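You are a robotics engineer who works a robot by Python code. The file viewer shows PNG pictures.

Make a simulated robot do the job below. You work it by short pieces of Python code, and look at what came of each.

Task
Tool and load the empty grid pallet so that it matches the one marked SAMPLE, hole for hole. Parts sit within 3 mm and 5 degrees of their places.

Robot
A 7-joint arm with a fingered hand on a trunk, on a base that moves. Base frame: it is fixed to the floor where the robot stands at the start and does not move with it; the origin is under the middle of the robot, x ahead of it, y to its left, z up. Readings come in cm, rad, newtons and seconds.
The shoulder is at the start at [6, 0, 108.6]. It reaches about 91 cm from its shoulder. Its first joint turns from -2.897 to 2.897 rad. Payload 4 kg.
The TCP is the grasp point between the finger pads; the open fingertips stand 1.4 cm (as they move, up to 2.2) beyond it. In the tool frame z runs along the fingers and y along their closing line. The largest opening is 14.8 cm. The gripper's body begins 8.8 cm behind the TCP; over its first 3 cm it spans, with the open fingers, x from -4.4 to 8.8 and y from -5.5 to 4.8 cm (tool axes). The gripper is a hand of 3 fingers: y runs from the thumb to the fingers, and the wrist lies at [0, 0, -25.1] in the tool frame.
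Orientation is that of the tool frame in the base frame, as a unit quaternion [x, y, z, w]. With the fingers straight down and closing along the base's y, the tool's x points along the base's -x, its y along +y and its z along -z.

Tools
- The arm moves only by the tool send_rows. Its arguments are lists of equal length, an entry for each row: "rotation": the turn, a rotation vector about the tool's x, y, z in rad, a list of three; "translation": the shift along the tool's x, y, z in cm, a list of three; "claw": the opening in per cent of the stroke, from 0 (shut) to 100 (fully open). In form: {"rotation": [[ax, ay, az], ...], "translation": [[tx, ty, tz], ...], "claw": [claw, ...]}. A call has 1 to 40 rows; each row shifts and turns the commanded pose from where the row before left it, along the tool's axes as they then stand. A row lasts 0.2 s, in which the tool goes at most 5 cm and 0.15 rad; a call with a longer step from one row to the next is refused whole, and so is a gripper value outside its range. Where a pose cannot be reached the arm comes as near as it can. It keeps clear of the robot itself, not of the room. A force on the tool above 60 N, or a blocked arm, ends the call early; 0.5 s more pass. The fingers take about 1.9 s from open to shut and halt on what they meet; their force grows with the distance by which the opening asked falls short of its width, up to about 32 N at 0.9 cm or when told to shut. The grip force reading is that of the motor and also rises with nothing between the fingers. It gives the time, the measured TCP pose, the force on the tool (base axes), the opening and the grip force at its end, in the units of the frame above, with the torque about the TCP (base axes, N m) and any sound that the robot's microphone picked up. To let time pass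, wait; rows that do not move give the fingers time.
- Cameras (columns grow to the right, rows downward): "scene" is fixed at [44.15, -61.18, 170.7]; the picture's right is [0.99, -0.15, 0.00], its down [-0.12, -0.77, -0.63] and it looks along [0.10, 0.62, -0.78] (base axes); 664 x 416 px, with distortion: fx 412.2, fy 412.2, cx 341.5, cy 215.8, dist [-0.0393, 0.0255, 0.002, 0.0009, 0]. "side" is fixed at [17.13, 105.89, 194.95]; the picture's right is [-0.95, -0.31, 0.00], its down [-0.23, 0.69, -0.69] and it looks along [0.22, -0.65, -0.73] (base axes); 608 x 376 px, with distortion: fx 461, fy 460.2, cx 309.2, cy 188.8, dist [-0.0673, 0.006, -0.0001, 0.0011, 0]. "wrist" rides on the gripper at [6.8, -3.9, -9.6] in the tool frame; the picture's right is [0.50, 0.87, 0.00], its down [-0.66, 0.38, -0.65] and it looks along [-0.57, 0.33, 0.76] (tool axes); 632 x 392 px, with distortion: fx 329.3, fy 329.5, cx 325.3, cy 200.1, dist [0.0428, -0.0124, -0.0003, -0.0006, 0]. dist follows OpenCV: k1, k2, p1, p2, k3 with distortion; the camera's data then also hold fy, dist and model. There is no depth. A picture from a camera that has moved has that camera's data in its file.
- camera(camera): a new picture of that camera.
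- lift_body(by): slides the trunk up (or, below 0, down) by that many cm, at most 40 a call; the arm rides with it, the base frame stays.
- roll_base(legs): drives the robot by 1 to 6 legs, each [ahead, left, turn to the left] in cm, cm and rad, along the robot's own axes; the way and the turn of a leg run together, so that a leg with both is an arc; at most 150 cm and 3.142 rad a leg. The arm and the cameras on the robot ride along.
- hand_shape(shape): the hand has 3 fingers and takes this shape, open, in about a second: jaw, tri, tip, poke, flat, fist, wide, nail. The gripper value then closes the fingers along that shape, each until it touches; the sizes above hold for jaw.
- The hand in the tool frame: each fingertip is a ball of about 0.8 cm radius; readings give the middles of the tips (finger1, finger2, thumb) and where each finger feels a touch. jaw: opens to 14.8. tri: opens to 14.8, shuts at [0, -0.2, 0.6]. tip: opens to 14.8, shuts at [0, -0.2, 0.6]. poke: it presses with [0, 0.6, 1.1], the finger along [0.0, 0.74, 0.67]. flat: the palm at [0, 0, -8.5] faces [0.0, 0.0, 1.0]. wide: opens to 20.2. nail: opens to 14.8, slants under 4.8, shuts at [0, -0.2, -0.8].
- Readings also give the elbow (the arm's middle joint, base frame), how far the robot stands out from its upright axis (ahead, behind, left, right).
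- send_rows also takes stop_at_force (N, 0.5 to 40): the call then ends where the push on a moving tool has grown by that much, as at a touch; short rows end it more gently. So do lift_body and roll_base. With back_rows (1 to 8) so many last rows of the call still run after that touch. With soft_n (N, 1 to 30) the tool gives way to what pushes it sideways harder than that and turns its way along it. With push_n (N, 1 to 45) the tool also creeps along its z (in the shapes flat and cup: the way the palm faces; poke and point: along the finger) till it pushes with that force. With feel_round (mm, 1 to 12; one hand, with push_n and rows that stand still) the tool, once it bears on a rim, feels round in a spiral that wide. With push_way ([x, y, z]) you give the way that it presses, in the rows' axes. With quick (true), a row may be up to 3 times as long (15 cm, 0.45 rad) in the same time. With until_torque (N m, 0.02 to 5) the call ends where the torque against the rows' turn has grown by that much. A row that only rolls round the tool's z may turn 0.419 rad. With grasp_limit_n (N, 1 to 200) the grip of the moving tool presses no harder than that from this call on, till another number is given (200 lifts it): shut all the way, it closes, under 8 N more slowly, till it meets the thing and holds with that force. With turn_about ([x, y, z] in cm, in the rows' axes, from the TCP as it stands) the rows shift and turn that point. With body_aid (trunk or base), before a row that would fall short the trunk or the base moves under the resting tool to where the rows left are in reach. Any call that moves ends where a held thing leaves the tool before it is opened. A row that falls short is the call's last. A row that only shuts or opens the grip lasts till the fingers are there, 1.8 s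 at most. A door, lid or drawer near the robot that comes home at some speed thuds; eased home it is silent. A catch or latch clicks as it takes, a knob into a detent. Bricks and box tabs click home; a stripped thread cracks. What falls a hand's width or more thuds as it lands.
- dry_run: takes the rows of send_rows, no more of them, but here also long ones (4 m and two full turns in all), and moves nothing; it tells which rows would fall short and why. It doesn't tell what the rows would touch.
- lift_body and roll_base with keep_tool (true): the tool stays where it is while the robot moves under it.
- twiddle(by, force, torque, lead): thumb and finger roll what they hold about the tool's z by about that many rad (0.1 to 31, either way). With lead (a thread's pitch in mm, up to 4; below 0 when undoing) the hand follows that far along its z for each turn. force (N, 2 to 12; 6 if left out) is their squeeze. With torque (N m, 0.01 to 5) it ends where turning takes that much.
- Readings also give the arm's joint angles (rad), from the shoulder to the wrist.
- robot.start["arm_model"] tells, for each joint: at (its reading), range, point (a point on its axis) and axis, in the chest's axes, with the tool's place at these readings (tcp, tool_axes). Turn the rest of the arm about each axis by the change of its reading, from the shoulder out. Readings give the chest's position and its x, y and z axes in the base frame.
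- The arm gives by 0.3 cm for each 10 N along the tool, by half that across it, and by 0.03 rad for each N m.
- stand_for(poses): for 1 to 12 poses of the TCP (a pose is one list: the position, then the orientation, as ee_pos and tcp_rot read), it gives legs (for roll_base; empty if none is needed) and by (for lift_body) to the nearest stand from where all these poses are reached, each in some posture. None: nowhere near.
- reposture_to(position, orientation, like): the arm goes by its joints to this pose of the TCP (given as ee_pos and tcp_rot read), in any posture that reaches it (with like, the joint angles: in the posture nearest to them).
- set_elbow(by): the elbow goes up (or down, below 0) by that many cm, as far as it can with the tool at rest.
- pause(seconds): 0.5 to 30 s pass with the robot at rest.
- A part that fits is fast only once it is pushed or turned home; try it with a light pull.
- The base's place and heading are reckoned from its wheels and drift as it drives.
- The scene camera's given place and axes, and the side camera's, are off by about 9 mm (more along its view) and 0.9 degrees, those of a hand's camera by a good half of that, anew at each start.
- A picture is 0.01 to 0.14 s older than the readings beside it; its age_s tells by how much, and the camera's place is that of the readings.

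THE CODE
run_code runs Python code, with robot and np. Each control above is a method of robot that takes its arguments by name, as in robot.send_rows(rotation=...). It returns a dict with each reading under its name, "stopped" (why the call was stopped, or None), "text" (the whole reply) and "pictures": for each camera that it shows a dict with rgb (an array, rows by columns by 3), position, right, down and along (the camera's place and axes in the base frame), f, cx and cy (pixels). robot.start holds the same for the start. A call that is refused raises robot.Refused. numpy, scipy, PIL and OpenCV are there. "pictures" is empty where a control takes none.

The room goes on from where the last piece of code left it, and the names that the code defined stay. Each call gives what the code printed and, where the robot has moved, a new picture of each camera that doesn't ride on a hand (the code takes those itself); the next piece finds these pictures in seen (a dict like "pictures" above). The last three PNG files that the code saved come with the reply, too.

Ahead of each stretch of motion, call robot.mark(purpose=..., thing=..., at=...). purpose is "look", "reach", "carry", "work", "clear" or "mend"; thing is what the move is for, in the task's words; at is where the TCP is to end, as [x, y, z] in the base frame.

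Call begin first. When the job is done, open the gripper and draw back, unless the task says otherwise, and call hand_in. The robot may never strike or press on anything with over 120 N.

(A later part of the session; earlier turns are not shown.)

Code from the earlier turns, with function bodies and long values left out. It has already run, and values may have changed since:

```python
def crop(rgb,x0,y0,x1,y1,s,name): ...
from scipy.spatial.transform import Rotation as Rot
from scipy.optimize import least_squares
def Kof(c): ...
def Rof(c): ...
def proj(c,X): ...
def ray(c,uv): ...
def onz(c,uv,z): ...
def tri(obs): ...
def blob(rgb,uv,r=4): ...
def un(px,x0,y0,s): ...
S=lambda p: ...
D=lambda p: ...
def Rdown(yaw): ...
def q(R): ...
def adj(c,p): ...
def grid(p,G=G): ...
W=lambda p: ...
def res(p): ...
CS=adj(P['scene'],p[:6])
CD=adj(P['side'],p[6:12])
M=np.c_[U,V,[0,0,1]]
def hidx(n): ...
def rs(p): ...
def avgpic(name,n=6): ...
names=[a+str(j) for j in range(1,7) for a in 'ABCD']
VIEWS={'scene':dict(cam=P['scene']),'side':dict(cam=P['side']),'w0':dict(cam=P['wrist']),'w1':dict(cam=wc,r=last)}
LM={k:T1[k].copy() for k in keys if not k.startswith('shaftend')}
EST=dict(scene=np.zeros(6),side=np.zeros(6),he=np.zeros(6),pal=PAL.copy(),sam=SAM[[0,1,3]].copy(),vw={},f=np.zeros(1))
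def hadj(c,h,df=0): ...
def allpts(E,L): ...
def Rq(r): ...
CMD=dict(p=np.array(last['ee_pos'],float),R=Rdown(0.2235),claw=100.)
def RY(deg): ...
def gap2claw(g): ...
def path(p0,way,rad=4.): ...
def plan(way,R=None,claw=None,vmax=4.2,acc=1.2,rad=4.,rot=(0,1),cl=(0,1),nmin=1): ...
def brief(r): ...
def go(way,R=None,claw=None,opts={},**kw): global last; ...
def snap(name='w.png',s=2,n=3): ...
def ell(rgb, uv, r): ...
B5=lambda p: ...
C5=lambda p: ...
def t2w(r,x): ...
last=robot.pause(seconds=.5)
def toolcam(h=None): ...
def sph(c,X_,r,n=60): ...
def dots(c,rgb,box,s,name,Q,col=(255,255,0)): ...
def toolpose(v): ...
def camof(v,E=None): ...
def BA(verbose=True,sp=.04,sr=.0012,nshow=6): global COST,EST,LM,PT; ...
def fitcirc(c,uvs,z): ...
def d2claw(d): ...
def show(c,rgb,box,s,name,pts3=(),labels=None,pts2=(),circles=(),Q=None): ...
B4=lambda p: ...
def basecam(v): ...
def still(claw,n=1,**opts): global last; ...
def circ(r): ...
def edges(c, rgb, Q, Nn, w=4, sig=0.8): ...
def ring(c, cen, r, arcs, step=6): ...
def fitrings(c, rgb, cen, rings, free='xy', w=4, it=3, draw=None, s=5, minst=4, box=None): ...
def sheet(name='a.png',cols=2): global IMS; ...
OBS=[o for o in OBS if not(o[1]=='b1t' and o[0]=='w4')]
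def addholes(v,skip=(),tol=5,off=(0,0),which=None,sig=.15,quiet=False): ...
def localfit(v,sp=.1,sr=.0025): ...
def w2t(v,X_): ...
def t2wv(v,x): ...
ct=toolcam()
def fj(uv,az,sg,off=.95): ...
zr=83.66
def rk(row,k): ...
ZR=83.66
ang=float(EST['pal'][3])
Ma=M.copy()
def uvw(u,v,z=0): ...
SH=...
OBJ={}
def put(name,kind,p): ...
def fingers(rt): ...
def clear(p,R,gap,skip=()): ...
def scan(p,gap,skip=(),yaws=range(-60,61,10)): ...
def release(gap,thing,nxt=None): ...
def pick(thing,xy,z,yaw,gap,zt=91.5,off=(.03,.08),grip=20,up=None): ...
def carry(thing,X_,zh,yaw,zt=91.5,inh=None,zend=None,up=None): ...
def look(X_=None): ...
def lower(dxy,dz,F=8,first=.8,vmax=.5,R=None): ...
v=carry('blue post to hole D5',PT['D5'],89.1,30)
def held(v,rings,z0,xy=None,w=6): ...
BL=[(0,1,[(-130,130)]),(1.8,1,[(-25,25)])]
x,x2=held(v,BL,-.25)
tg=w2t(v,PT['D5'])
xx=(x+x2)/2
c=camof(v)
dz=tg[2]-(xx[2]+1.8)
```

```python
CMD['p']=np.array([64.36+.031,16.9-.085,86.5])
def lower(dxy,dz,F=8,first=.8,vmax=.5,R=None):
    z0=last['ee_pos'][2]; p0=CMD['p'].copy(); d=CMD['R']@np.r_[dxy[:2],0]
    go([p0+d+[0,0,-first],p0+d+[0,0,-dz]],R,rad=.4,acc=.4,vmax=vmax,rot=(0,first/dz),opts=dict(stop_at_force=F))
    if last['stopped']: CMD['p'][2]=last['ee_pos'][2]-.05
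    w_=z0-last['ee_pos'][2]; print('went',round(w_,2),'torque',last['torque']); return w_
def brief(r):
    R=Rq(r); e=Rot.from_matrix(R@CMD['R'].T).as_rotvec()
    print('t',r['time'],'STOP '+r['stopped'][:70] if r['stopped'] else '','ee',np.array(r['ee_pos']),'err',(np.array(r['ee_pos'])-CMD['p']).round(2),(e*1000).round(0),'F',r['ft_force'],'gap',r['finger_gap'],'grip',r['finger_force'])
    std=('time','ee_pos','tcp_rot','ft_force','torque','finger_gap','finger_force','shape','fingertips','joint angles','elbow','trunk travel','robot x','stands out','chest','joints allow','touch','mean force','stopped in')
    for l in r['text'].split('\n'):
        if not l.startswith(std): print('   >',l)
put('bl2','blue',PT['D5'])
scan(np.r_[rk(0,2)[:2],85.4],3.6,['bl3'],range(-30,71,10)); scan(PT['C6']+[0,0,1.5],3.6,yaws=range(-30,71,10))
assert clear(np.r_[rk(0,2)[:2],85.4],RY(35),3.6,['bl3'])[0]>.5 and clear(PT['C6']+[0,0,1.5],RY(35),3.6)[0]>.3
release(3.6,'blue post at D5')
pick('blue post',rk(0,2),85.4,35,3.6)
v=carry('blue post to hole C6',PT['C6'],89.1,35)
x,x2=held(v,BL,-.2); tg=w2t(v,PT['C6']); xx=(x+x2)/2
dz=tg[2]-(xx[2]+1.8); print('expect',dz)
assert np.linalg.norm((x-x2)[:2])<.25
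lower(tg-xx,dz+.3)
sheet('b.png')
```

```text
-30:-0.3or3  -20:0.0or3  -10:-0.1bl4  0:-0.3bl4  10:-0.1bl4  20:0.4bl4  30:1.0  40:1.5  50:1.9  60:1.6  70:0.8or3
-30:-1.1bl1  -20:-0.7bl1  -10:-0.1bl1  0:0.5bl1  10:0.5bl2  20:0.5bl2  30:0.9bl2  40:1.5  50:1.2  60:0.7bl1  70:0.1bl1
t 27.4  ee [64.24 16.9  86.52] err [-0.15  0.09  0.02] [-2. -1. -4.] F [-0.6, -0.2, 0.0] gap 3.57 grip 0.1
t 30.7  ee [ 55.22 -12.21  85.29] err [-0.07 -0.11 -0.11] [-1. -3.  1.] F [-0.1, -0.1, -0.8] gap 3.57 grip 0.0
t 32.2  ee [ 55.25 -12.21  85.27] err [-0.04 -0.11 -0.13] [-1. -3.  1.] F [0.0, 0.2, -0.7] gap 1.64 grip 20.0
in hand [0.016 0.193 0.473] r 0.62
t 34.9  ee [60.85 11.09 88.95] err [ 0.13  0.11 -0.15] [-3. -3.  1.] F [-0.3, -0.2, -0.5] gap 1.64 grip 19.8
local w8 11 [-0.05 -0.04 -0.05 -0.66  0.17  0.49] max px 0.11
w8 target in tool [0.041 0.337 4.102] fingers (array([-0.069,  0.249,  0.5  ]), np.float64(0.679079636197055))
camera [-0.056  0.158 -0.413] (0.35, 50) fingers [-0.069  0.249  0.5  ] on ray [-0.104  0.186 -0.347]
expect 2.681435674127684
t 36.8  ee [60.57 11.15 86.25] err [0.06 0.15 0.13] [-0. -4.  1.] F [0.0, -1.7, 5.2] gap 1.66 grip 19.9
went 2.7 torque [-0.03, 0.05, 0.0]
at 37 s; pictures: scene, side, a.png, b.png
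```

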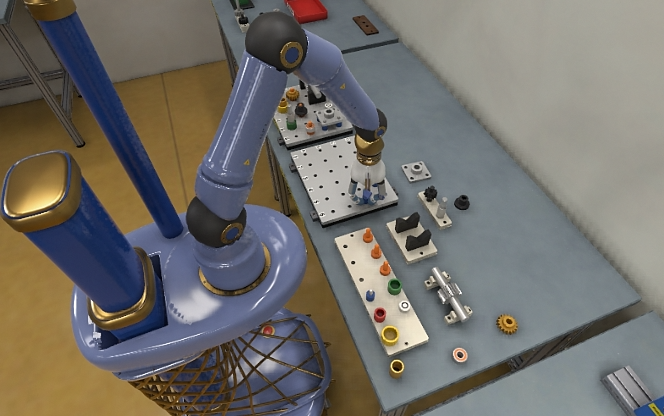

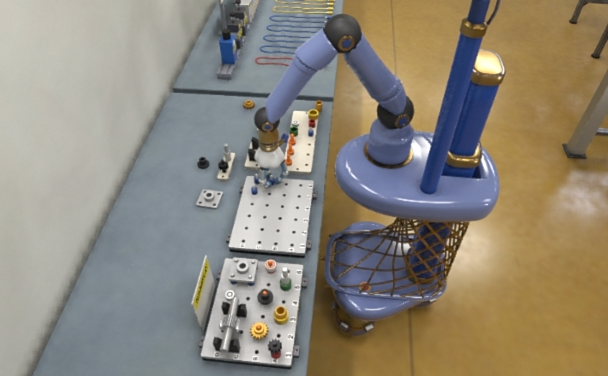

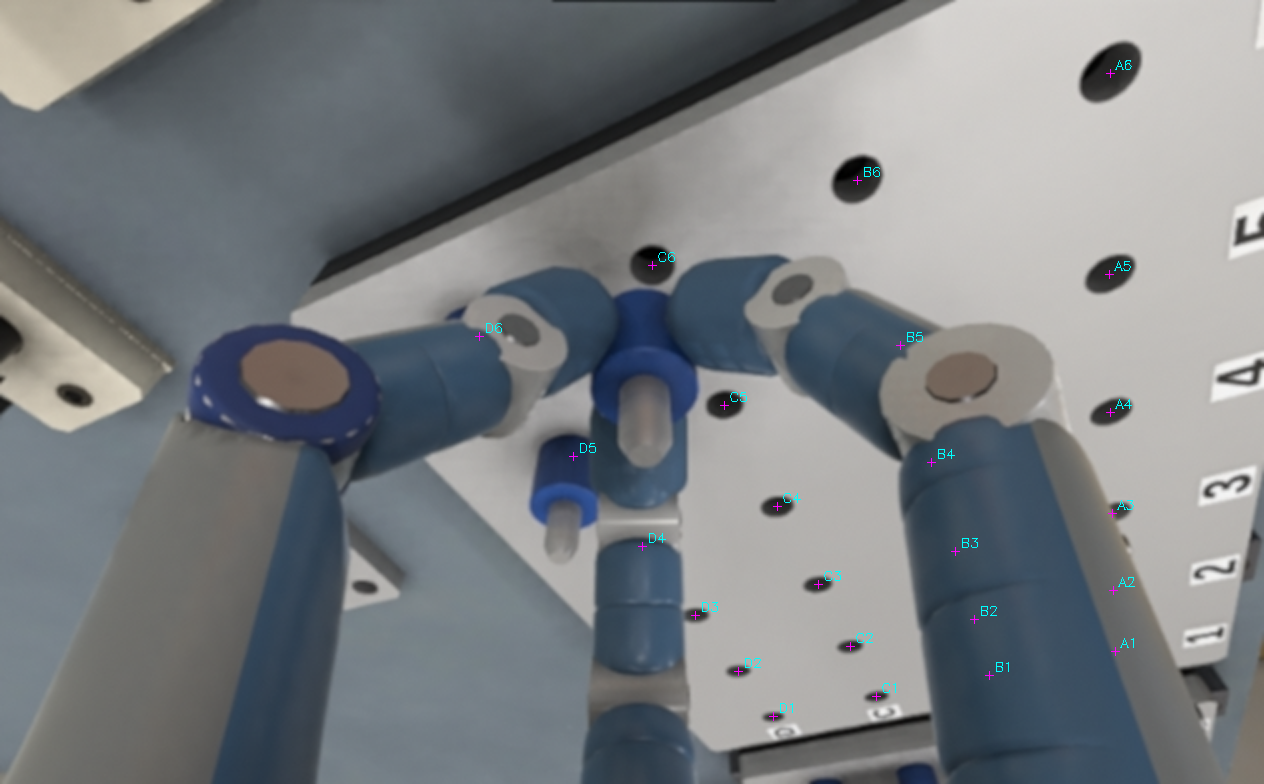

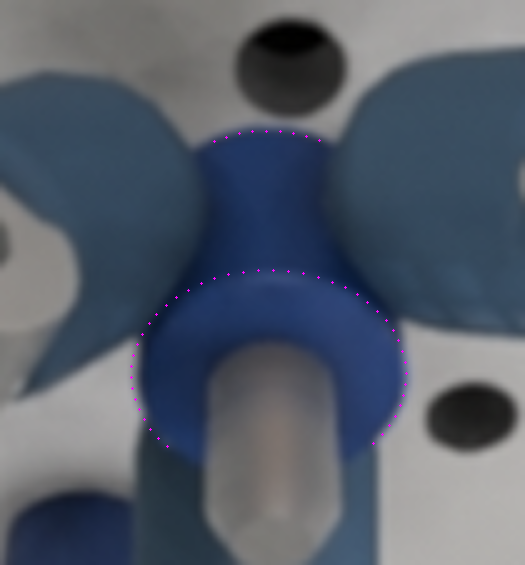

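```python
put('bl3','blue',PT['C6'])
scan(np.r_[rk(0,3)[:2],85.4],3.6,['bl4'],range(-30,71,10)); scan(PT['C5']+[0,0,1.5],3.6,yaws=range(-30,71,10))
assert clear(np.r_[rk(0,3)[:2],85.4],RY(33),3.6,['bl4'])[0]>.4 and clear(PT['C5']+[0,0,1.5],RY(33),3.6)[0]>.3
release(3.6,'blue post at C6')
pick('blue post',rk(0,3),85.45,33,3.6)
vg=snap('c.png')
v=carry('blue post to hole C5',PT['C5'],89.1,33,zt=92)
x,x2=held(v,BL,-.2); tg=w2t(v,PT['C5']); xx=(x+x2)/2
dz=tg[2]-(xx[2]+1.8); print('expect',dz)
assert np.linalg.norm((x-x2)[:2])<.25
lower(tg-xx,dz+.3); IMS=[]
```

```text
-30:-0.3green  -20:-0.2green  -10:-0.2red  0:-0.3red  10:-0.2red  20:0.2red  30:0.6red  40:1.1  50:1.7  60:1.1  70:0.7green
-30:-1.1bl2  -20:-0.7bl2  -10:-0.5bl3  0:-0.7bl3  10:-0.5bl3  20:0.1bl3  30:0.7bl3  40:0.8bl1  50:0.8bl1  60:0.7bl2  70:0.1bl2
t 38.9  ee [60.57 11.16 86.25] err [0.06 0.16 0.13] [-1. -3.  1.] F [0.3, -0.2, -1.1] gap 3.65 grip 0.1
t 41.9  ee [ 56.47 -17.11  85.5 ] err [0.02 0.06 0.05] [-2. -1. -2.] F [0.4, 0.1, 0.0] gap 3.69 grip 0.0
t 43.4  ee [ 56.44 -17.08  85.53] err [-0.01  0.09  0.08] [-2. -1. -2.] F [-0.6, 0.0, -0.1] gap 1.68 grip 14.2
in hand [ 0.212 -0.016  0.533] r 0.73
t 46.7  ee [59.57 16.01 89.03] err [-0.05  0.07 -0.07] [-2. -1. -2.] F [0.1, -0.2, -0.4] gap 1.65 grip 20.5
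local w10 9 [-0.02 -0.07 -0.04 -0.29 -0.31  0.91] max px 0.1
w10 target in tool [ 0.184 -0.012  4.195] fingers (array([0.2  , 0.123, 0.557]), np.float64(0.6668901380498868))
camera [ 0.069  0.193 -0.089] (0.21, 50) fingers [0.2   0.123 0.557] on ray [ 0.197  0.118 -0.273]
expect 2.5759436744845927
t 48.4  ee [59.75 15.7  86.44] err [ 0.04 -0.08  0.22] [-2. -1. -2.] F [0.8, -1.1, 6.6] gap 1.63 grip 19.6
went 2.59 torque [-0.03, 0.07, 0.01]
at 48 s; pictures: scene, side, c.png, a.png
```

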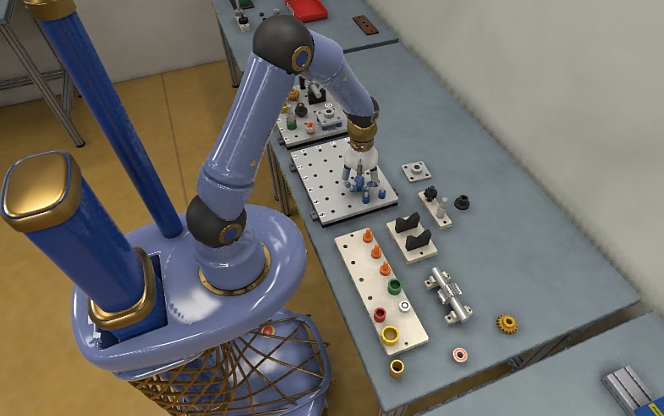

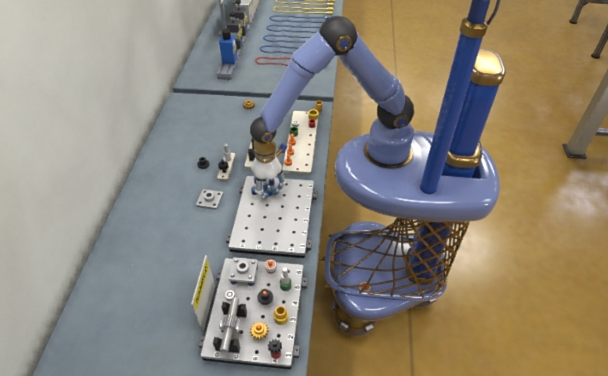

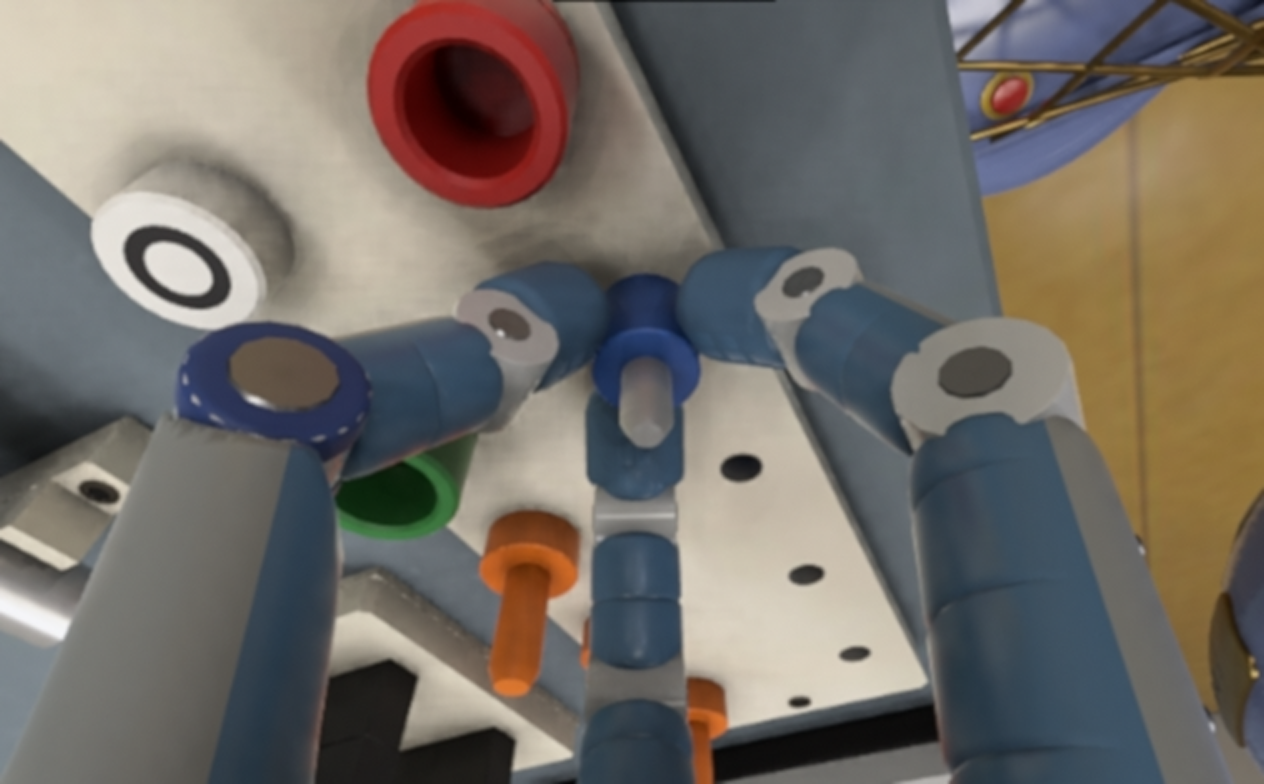

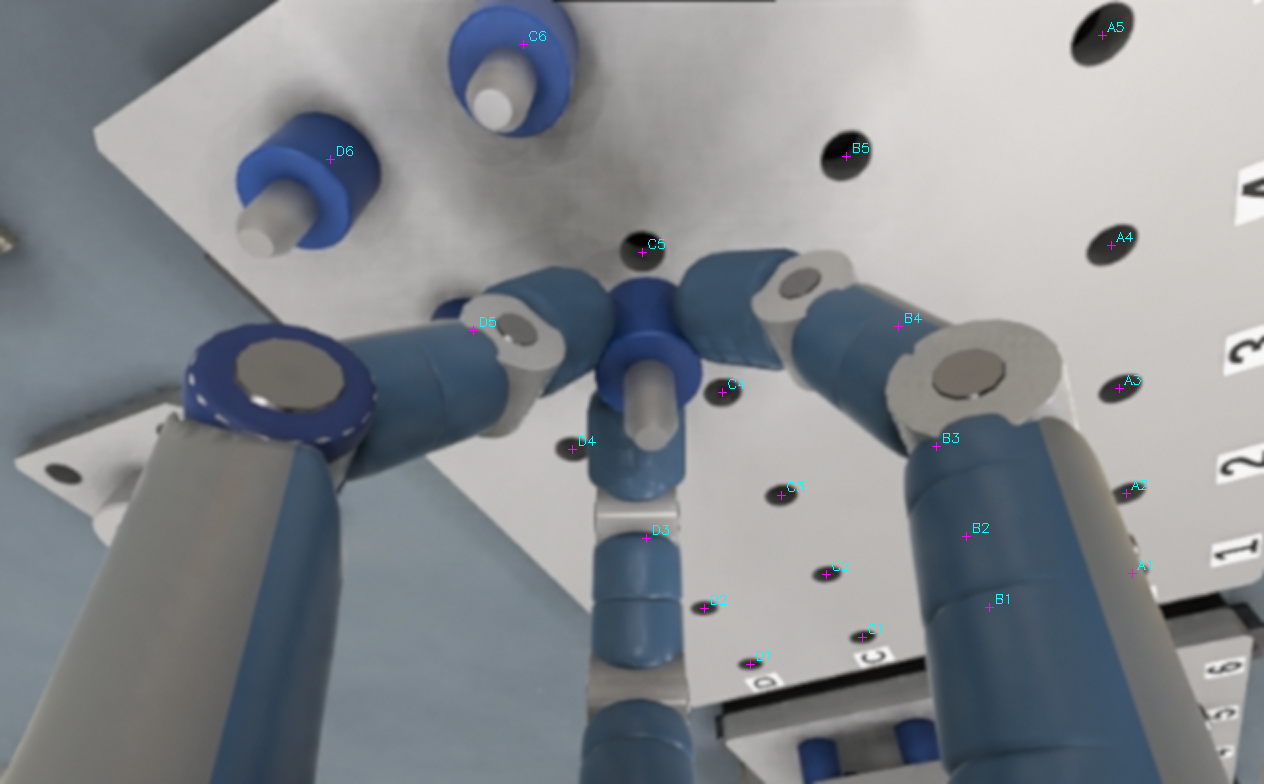

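```python
put('bl4','blue',PT['C5'])
RH={'r%d%d'%(a,k):rk(a,k) for a in(0,1) for k in range(6)}
PT.update(RH)
_allpts=allpts
def allpts(E,L):
    d=dict(RH); d.update(_allpts(E,L)); return d
addholes(vg,which=['r00','r01','r02']); OBS.append((vg,'rackhole1',blob(VIEWS[vg]['cam']['rgb'],W((799,702)),7),.4)); localfit(vg)
c=camof(vg); IMS=[]
for k,p_,r_,h_,ar,ab in [('white',rk(1,4),1.35,1.2,[(0,150),(210,355)],[(-70,70)]),('red',rk(0,4),1.3,2.2,[(50,310)],None),('or3',rk(1,2),1.3,1.,[(-120,120)],[(-70,70)])]:
    f=fitrings(c,c['rgb'],p_+[0,0,h_],[(0,r_,ar)],'zr',w=8,draw='',s=4); print(k,'h',f[0][2]-ZR,'r',r_+f[1],f[3:])
    f=fitrings(c,c['rgb'],f[0],[(0,r_+f[1],ar)],'xyr',w=3); print('  ',f[0]-p_,f[1],f[3:])
    if ab:
        f=fitrings(c,c['rgb'],p_,[(0,r_,ab)],'xyr',w=5,draw='',s=4); print('  base',f[0]-p_,r_+f[1],f[3:])
f=fitrings(c,c['rgb'],rk(0,4)+[0,0,2.2],[(0,.85,[(0,355)])],'zr',w=8,draw='',s=4); print('red bore',f[0][2]-ZR,.85+f[1])
sheet('b.png',3)
scan(np.r_[rk(1,4)[:2],85.1],4.,['white'],range(-60,71,10)); scan(PT['D4']+[0,0,1.4],4.,yaws=range(-60,71,10))
```

```text
w9 r00(1.5,-0.1) r01(1.5,-0.3) r02(1.4,-0.4)
local w9 4 [ 0.06  0.04 -0.   -0.95  0.46 -2.06] max px 1.98
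white h 1.2901766577869438 r 1.3138822054826373 (0.32, 47)
   [ 0.    -0.023  1.29 ] -0.011986507803444955 (0.12, 46)
  base [-0.096 -0.135  0.   ] 1.282116073843241 (0.58, 20)
red h 2.2501957608849352 r 1.3027320072411488 (0.17, 44)
   [ 0.005 -0.004  2.25 ] -0.001516424193953906 (0.11, 44)
or3 h 1.1192368600067795 r 1.2955059550090624 (0.25, 39)
   [ 0.014 -0.007  1.119] -0.0028592561897902847 (0.16, 39)
  base [0.015 0.05  0.   ] 1.3065012006478471 (0.09, 24)
red bore 2.165482847494161 0.8882063370902515
-60:-1.0green  -50:-1.0green  -40:-0.7green  -30:-0.0green  -20:0.7green  -10:1.4  0:0.9red  10:0.3red  20:-0.2red  30:-0.4red  40:-0.7green  50:-1.0green  60:-1.0green  70:-1.0green
-60:1.1  -50:0.7bl4  -40:0.7bl4  -30:0.6bl2  -20:0.0bl2  -10:-0.6bl2  0:-0.9bl2  10:-0.6bl2  20:0.0bl2  30:0.6bl2  40:1.1  50:1.4  60:0.8bl4  70:0.4bl4
at 48 s; pictures: b.png
```

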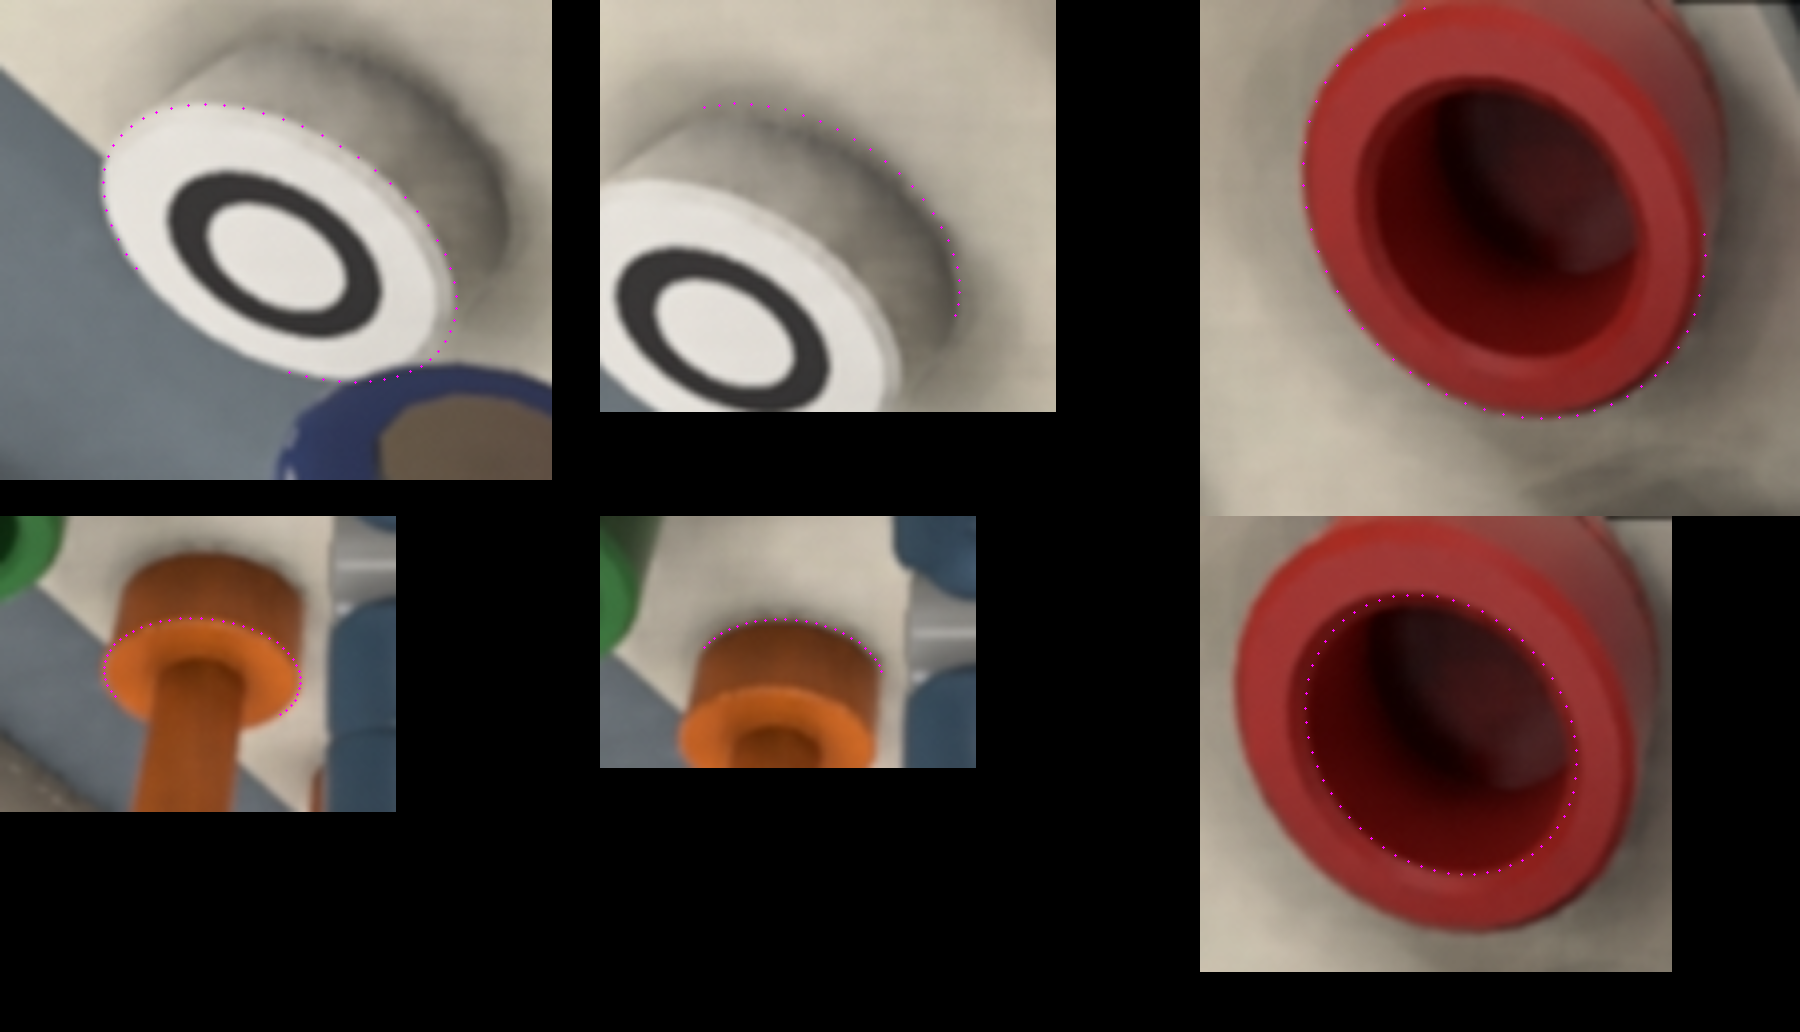

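```python
SH.update(orange=[(1.3,1.2),(.6,4.15)],red=[(1.3,2.3)],yellow=[(1.9,2.3)],green=[(1.6,2.3)],white=[(1.3,1.35)])
for k in range(3): put('or%d'%(k+1),'orange',rk(1,k))
put('red','red',rk(0,4));put('yellow','yellow',rk(0,5));put('green','green',rk(1,3));put('white','white',rk(1,4))
OBJ['bush']=[('c',*LM['bush_top'][:2],1.5,LM['bush_top'][2])]
OBJ['V1']=[('b',*uvw(68,-13.)[:2],np.array([3.2,.8]),88.2,ang)]; OBJ['V2']=[('b',*uvw(68,-18.5)[:2],np.array([3.2,.8]),88.2,ang)]
sv=dict(OBJ); Y=range(-10,71,10)
for n,kind,p_,h_,z_,g_ in [('red','red',rk(0,4),'A1',1.9,4.),('green','green',rk(1,3),'A5',1.9,4.6),('yellow','yellow',rk(0,5),'A3',1.9,5.2),('white','white',rk(1,4),'D4',1.45,4.),('or1','orange',rk(1,0),'B2',2.6,3.),('or2','orange',rk(1,1),'B4',2.6,3.),('or3','orange',rk(1,2),'B6',2.6,3.)]:
    print(n); scan(p_+[0,0,z_],g_,[n],Y); scan(PT[h_]+[0,0,z_-.3],g_,[n],Y); put(n,kind,PT[h_])
OBJ=sv
```

```text
red
-10:-0.8yellow  0:-0.9yellow  10:-0.8yellow  20:-0.5yellow  30:0.0yellow  40:0.6yellow  50:1.1  60:1.7  70:1.1
-10:15.7  0:15.1  10:14.6  20:14.4  30:14.3  40:14.5  50:14.9  60:15.5  70:16.2
green
-10:-0.1white  0:-0.2white  10:-0.1white  20:0.3white  30:0.7or3  40:0.1or3  50:-0.8or3  60:-1.1or3  70:-0.8or3
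-10:3.5  0:4.1  10:4.8  20:5.5  30:5.5  40:4.8  50:4.2  60:3.9  70:3.6
yellow
-10:0.6bush  0:0.8bush  10:1.3  20:1.8  30:2.1  40:2.7  50:3.3  60:2.5  70:1.8
-10:2.7  0:2.6  10:2.7  20:3.0  30:3.6  40:3.0  50:2.5  60:2.4  70:2.5
white
-10:6.1  0:6.8  10:6.0  20:5.3  30:4.7  40:4.0  50:3.5  60:3.4  70:3.5
-10:-0.7bl2  0:-1.1bl2  10:-0.7bl2  20:-0.0bl2  30:0.5bl2  40:1.1  50:1.3  60:0.8bl4  70:0.3bl4
or1
-10:0.1or2  0:-0.1or2  10:0.1or2  20:0.5or2  30:1.1  40:1.7  50:2.1  60:2.5  70:2.1
-10:0.8red  0:1.1  10:1.5  20:2.0  30:2.1  40:1.5  50:1.0yellow  60:0.6yellow  70:0.4yellow
or2
-10:0.1or3  0:-0.1or3  10:0.1or3  20:0.5or3  30:1.1  40:1.7  50:2.1  60:2.5  70:2.1
-10:0.4yellow  0:0.6yellow  10:1.0yellow  20:1.5  30:1.8  40:1.5  50:1.2  60:0.8green  70:0.6green
or3
-10:3.3  0:3.1  10:3.1  20:3.5  30:4.1  40:4.8  50:5.6  60:6.4  70:6.0
-10:0.1bl3  0:0.8green  10:1.0  20:1.0  30:1.3  40:1.9  50:1.4  60:1.0bl3  70:0.5bl3
at 48 s; pictures: none, as the robot has not moved
```

```python
release(3.2,'blue post at C5')
pick('orange peg',rk(1,0),86.35,35,3.2)
print(last['fingertips'],last['touch'])
vg=snap('c.png')
v=carry('orange peg to hole B2',PT['B2'],90.2,35,zt=93.5)
c=camof(v); show(c,c['rgb'],(240,70,400,260),5,'b.png');
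```

```text
t 50.4  ee [59.74 15.71 86.45] err [ 0.03 -0.07  0.23] [-2. -1. -2.] F [-0.4, -0.4, 0.2] gap 3.33 grip 0.0
t 52.8  ee [59.09 -0.57 86.42] err [0.06 0.01 0.07] [ 0.  4. -3.] F [0.4, 0.3, 0.0] gap 3.21 grip 0.0
t 54.5  ee [59.   -0.61 86.26] err [-0.03 -0.03 -0.09] [ 0.  4. -3.] F [-2.1, 0.2, 0.2] gap 0.65 grip 10.7
in hand [0.103 0.06  0.617] r 0.39
[[1.15, 0.63, 0.65], [-0.97, 0.58, 0.54], [0.03, -1.13, 0.66]] [[0.59, 0.37, 0.8], [-0.52, 0.38, 0.61], [0.06, -0.5, 0.61]]
t 57.8  ee [51.75 28.88 90.04] err [ 0.05  0.11 -0.16] [-1.  2.  4.] F [-0.6, 0.0, -0.7] gap 0.5 grip 19.9
local w12 3 [-0.04 -0.06  0.02 -0.4   0.19 -0.44] max px 0.02
w12 target in tool [0.198 0.112 5.27 ] fingers (array([0.045, 0.167, 0.623]), np.float64(0.23384178174667114))
at 58 s; pictures: scene, side, c.png, a.png, b.png
```

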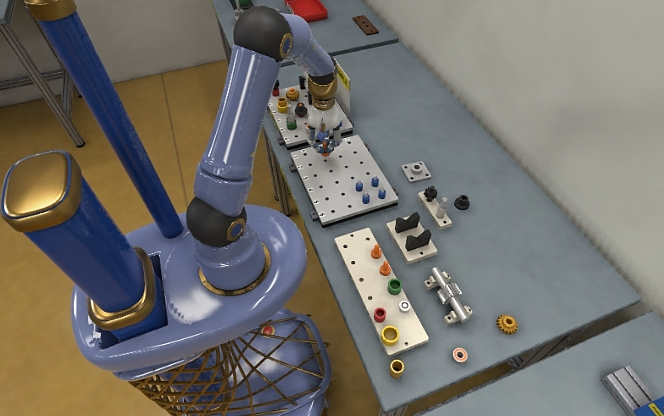

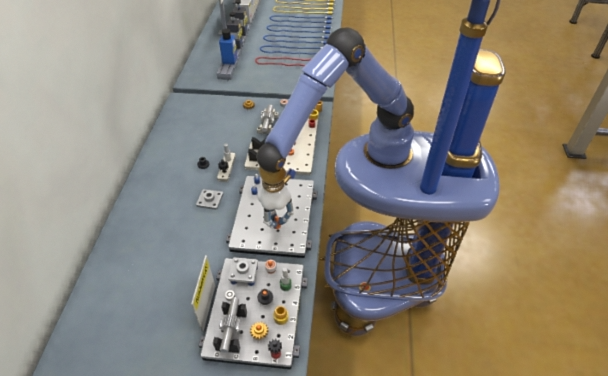

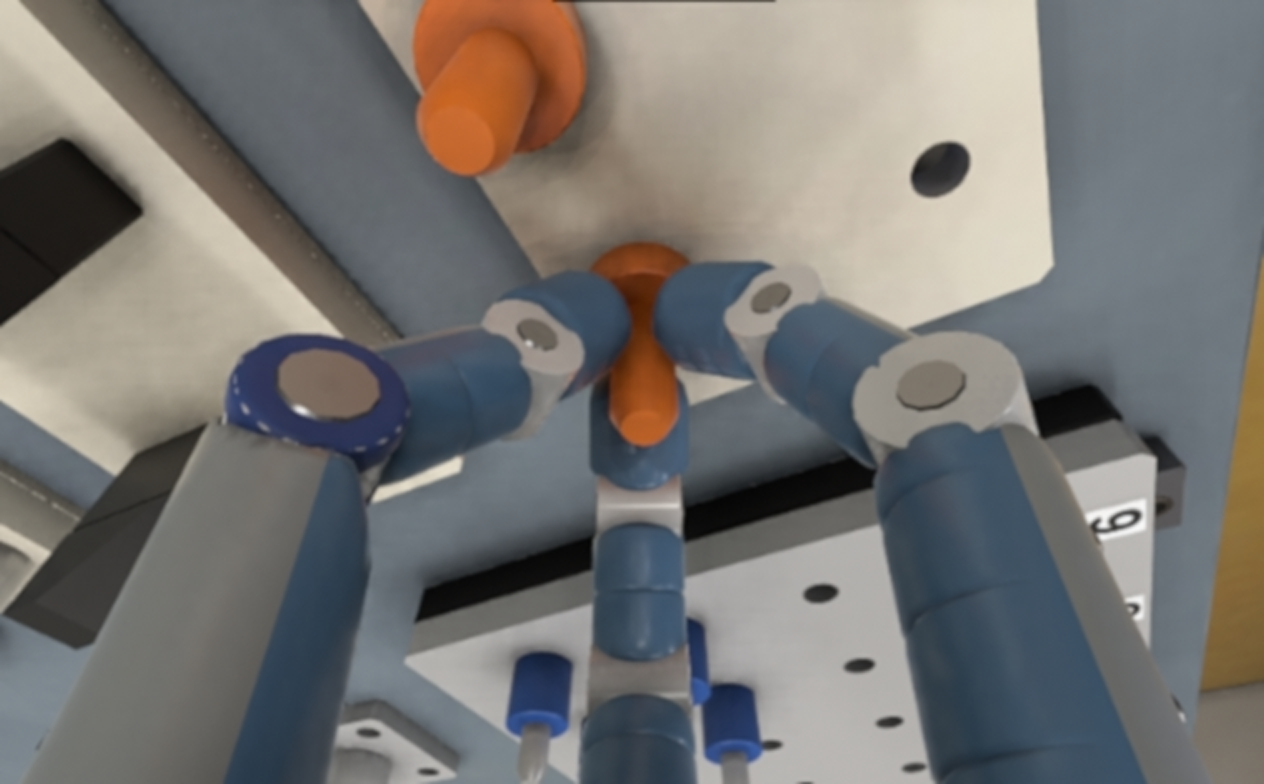

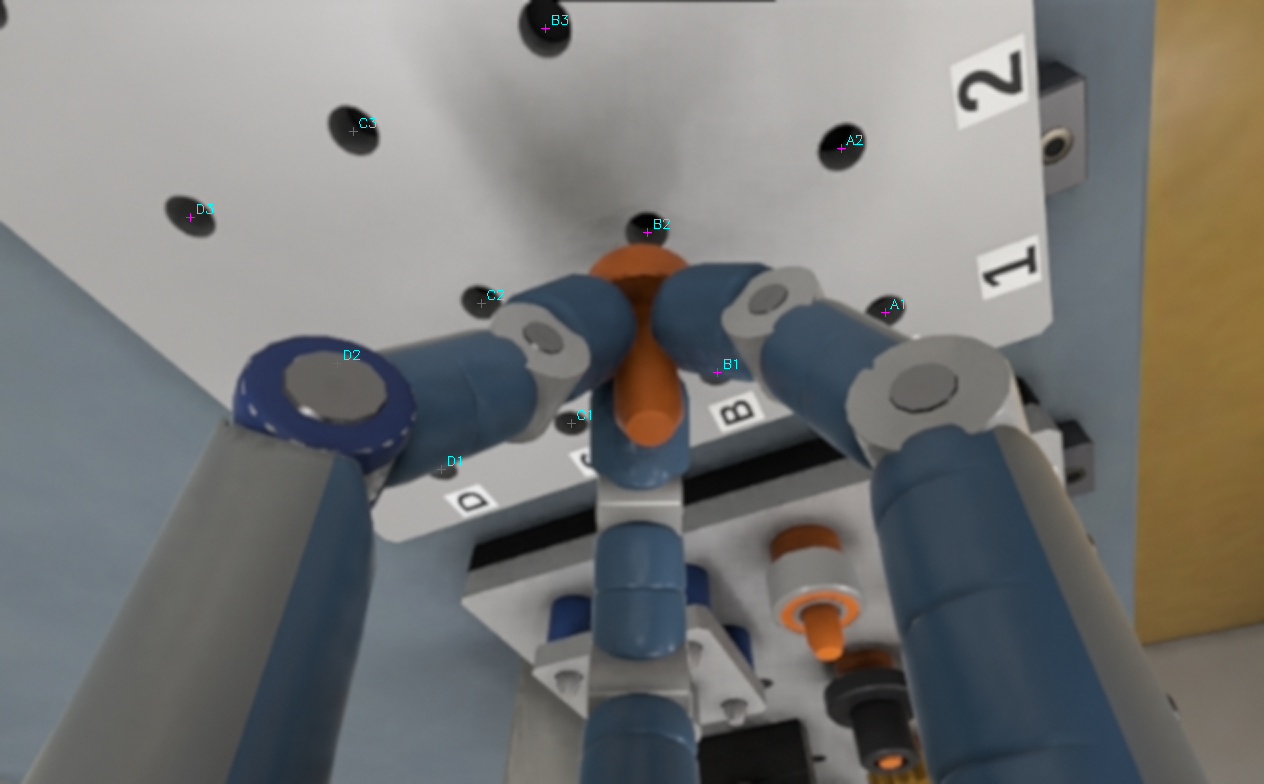

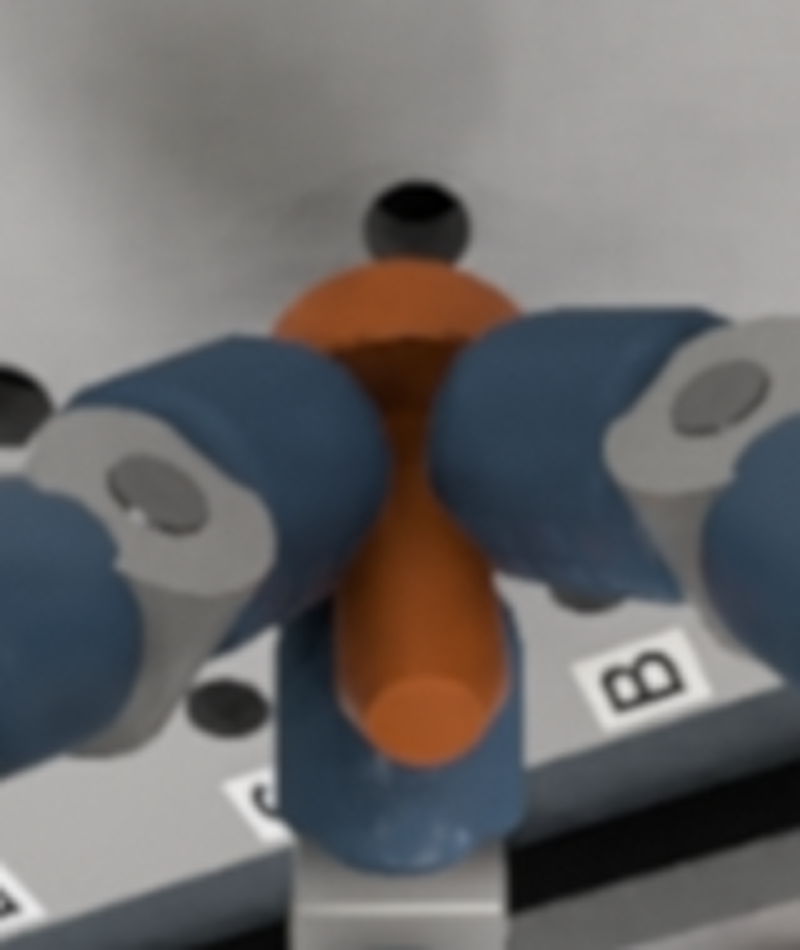

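```python
def heldfit(v,rings,z0,w=6,sf=.06,st=.04,sz=.2,cc=None,draw=True,minst=4,x0=None):
    # rings (dz,r,arcs) from a reference point on the part's axis at tool height z0; returns point, axis
    ct=toolcam(); rgb=VIEWS[v]['cam']['rgb']; cc=circ(VIEWS[v]['r'])[0] if cc is None else np.array(cc)
    cen=np.r_[cc[:2] if x0 is None else x0,z0]; E_=[ring(ct,cen,r,a,5) for dz,r,a in rings]
    def model(p,eps=0):
        Rt=Rot.from_rotvec([p[3],p[4],0]).as_matrix(); Re=Rot.from_euler('z',eps).as_matrix()
        return np.vstack([cen+p[:3]+(e@Re.T*r+[0,0,dz])@Rt.T for (dz,r,a),e in zip(rings,E_)])
    def axis(p): return Rot.from_rotvec([p[3],p[4],0]).apply([0,0,1.])
    p=np.zeros(5)
    for k in range(4):
        Q=model(p); tg=proj(ct,model(p,.01))-proj(ct,Q); n=np.c_[tg[:,1],-tg[:,0]]; n/=np.linalg.norm(n,axis=1)[:,None]
        e,s_=edges(ct,rgb,Q,n,[w,w*.6+.5,2.5,2][k]); ok=s_>minst
        def f(x):
            a=axis(x); o=cen+x[:3]; at=o+a*(cc[2]-o[2])/a[2]
            r=((proj(ct,model(x))-e)*n).sum(1)[ok]; fs=[1.5,.8,.5,.5][k]
            r=np.sign(r)*fs*np.sqrt(np.log1p((r/fs)**2))
            return np.r_[r/1.2,(at-cc)[:2]/sf,x[3:]/st,x[2]/sz]
        p=least_squares(f,p,x_scale=[.1,.1,.1,.02,.02]).x
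    r=((proj(ct,model(p))-e)*n).sum(1)[ok]
    if draw:
        uv=proj(ct,model(p)); IMS.append(show(ct,rgb,(*(uv.min(0)-30),*(uv.max(0)+30)),5,None,Q=model(p)))
    o=cen+p[:3]; a=axis(p); print('part',o,'tilt deg',np.degrees(a[:2]).round(1),'med px',np.median(np.abs(r)).round(2),ok.sum(),'/',len(ok),'fingers',cc)
    return o,a
OR=[(0,1.3,[(-50,50)]),(-1.2,1.3,[(-15,15)]),(-4.15,.39,[(0,355)])]
IMS=[]
o,a=heldfit('w11',OR,2.5); o,a=heldfit(v,OR,2.5); sheet('b.png')
c=camof(v); 
for n,ar in (('B2',[(-90,90)]),('C2',[(-60,170)]),('A1',[(-100,60)])):
    f=fitrings(c,c['rgb'],PT[n],[(0,.51,ar)],'xy',w=3); print(n,f[0]-PT[n],f[3:])
print(w2t(v,PT['B2']))
```

```text
part [0.061 0.076 2.46 ] tilt deg [-1.5  0.4] med px 0.15 88 / 100 fingers [0.103 0.06  0.617]
part [-0.033  0.102  2.52 ] tilt deg [-2.7 -0.8] med px 0.19 94 / 100 fingers [0.045 0.167 0.623]
B2 [0.004 0.005 0.   ] (0.09, 31)
C2 [ 0.003 -0.001  0.   ] (0.05, 39)
A1 [ 0.006 -0.005  0.   ] (0.07, 27)
[0.198 0.112 5.27 ]
at 58 s; pictures: b.png
```

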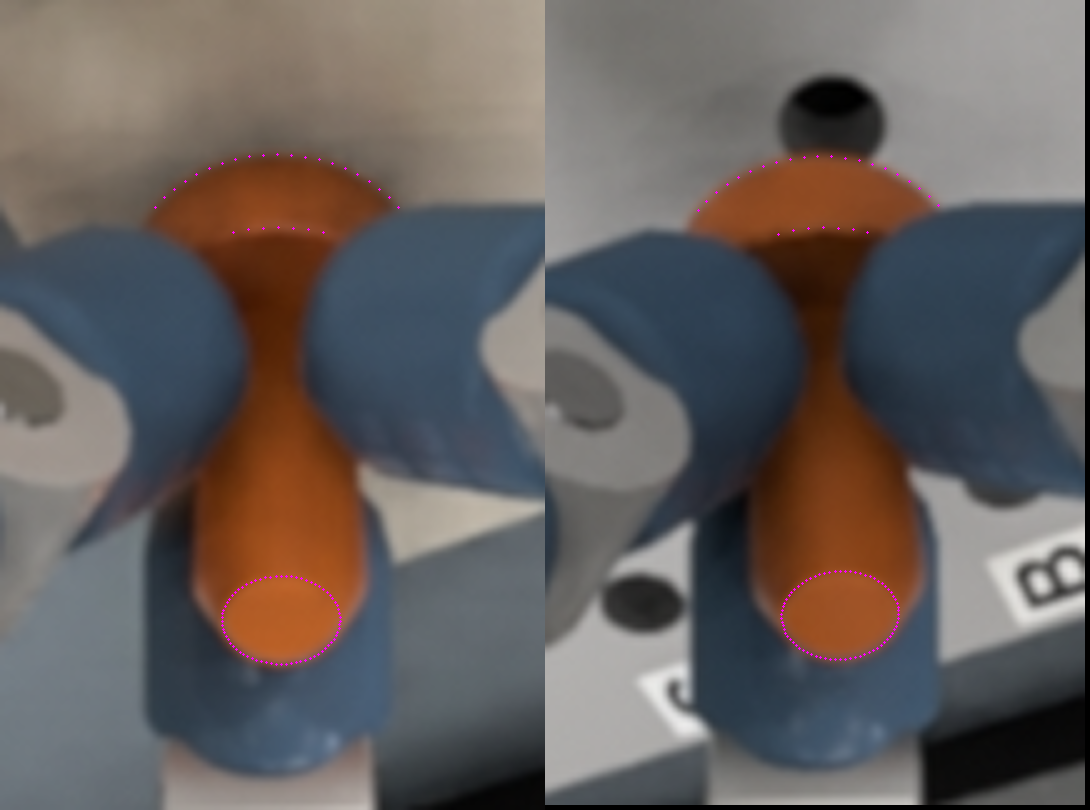

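```python
def insert(v,X_,o,a,tip=.7,over=.3,F=8,k=.75,first=.9,vmax=.5,drop=None):
    # bring the point o of the held part (tool frame) onto X_, with its axis a upright
    R=CMD['R']; tg=w2t(v,X_); dn=w2t(v,np.array(X_)-[0,0,1])-tg
    rv=np.cross(a,dn)*k
    if np.linalg.norm(rv)<.015: rv*=0
    Rc=Rot.from_rotvec(rv).as_matrix(); x=Rc@(o+a*tip); d=tg+dn*tip-x
    dz=d@dn; side=d-dn*dz; p0=CMD['p'].copy(); z0=last['ee_pos'][2]
    # the row's own axes are the commanded ones
    s_=R@side; dw=R@dn
    print('side',side.round(2),'turn deg',np.degrees(rv).round(1),'expect',round(dz,2))
    go([p0+s_+dw*first,p0+s_+dw*(dz+over)],R@Rc,rad=.4,acc=.4,vmax=vmax,rot=(0,(first+np.linalg.norm(side)*.3)/(dz+over)),opts=dict(stop_at_force=F))
    if last['stopped']: CMD['p'][2]=last['ee_pos'][2]-.05
    w_=z0-last['ee_pos'][2]; print('went',round(w_,2),'short by',round(dz-w_,2),'torque',last['torque']); return dz-w_
sh_=insert(v,PT['B2'],o,a)
```

```text
side [ 0.16 -0.01  0.  ] turn deg [-0.6  2.  -0. ] expect 2.75
t 60.1 STOP stopped in row 8: the force on the tool changed by as much as was aske ee [51.58 28.76 87.58] err [-0.03  0.11  0.43] [2. 1. 2.] F [0.3, -0.2, 1.4] gap 0.55 grip 18.6
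went 2.46 short by 0.29 torque [0.0, 0.03, -0.02]
at 60 s; pictures: scene, side
```

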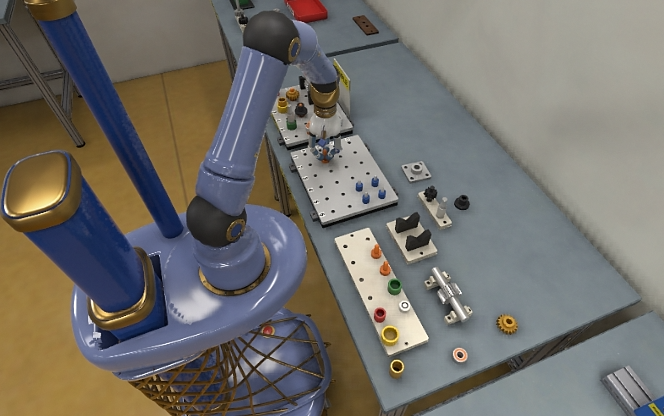

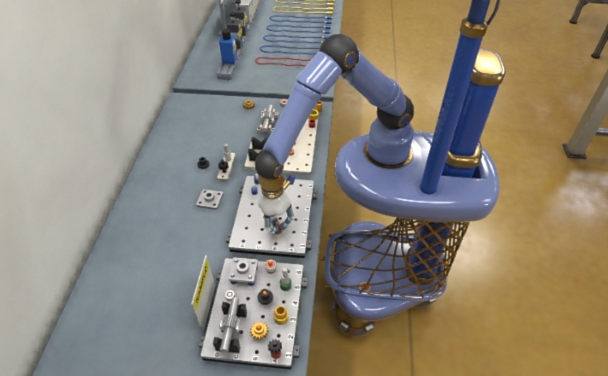

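```python
v=look(PT['B2']); o,a=heldfit(v,OR,2.5); 
c=camof(v); IMS.append(show(c,c['rgb'],(270,90,380,200),6,None,circles=[(PT['B2'],1.3)])); sheet('b.png')
```

```text
local w13 7 [ 0.04 -0.04 -0.04  0.28  0.21 -0.78] max px 0.07
w13 target in tool [-0.111  0.092  2.681] fingers (array([0.05 , 0.107, 0.607]), np.float64(0.25790517135475777))
part [-0.036  0.103  2.489] tilt deg [-3.2 -0.5] med px 0.16 92 / 100 fingers [0.05  0.107 0.607]
at 60 s; pictures: a.png, b.png
```

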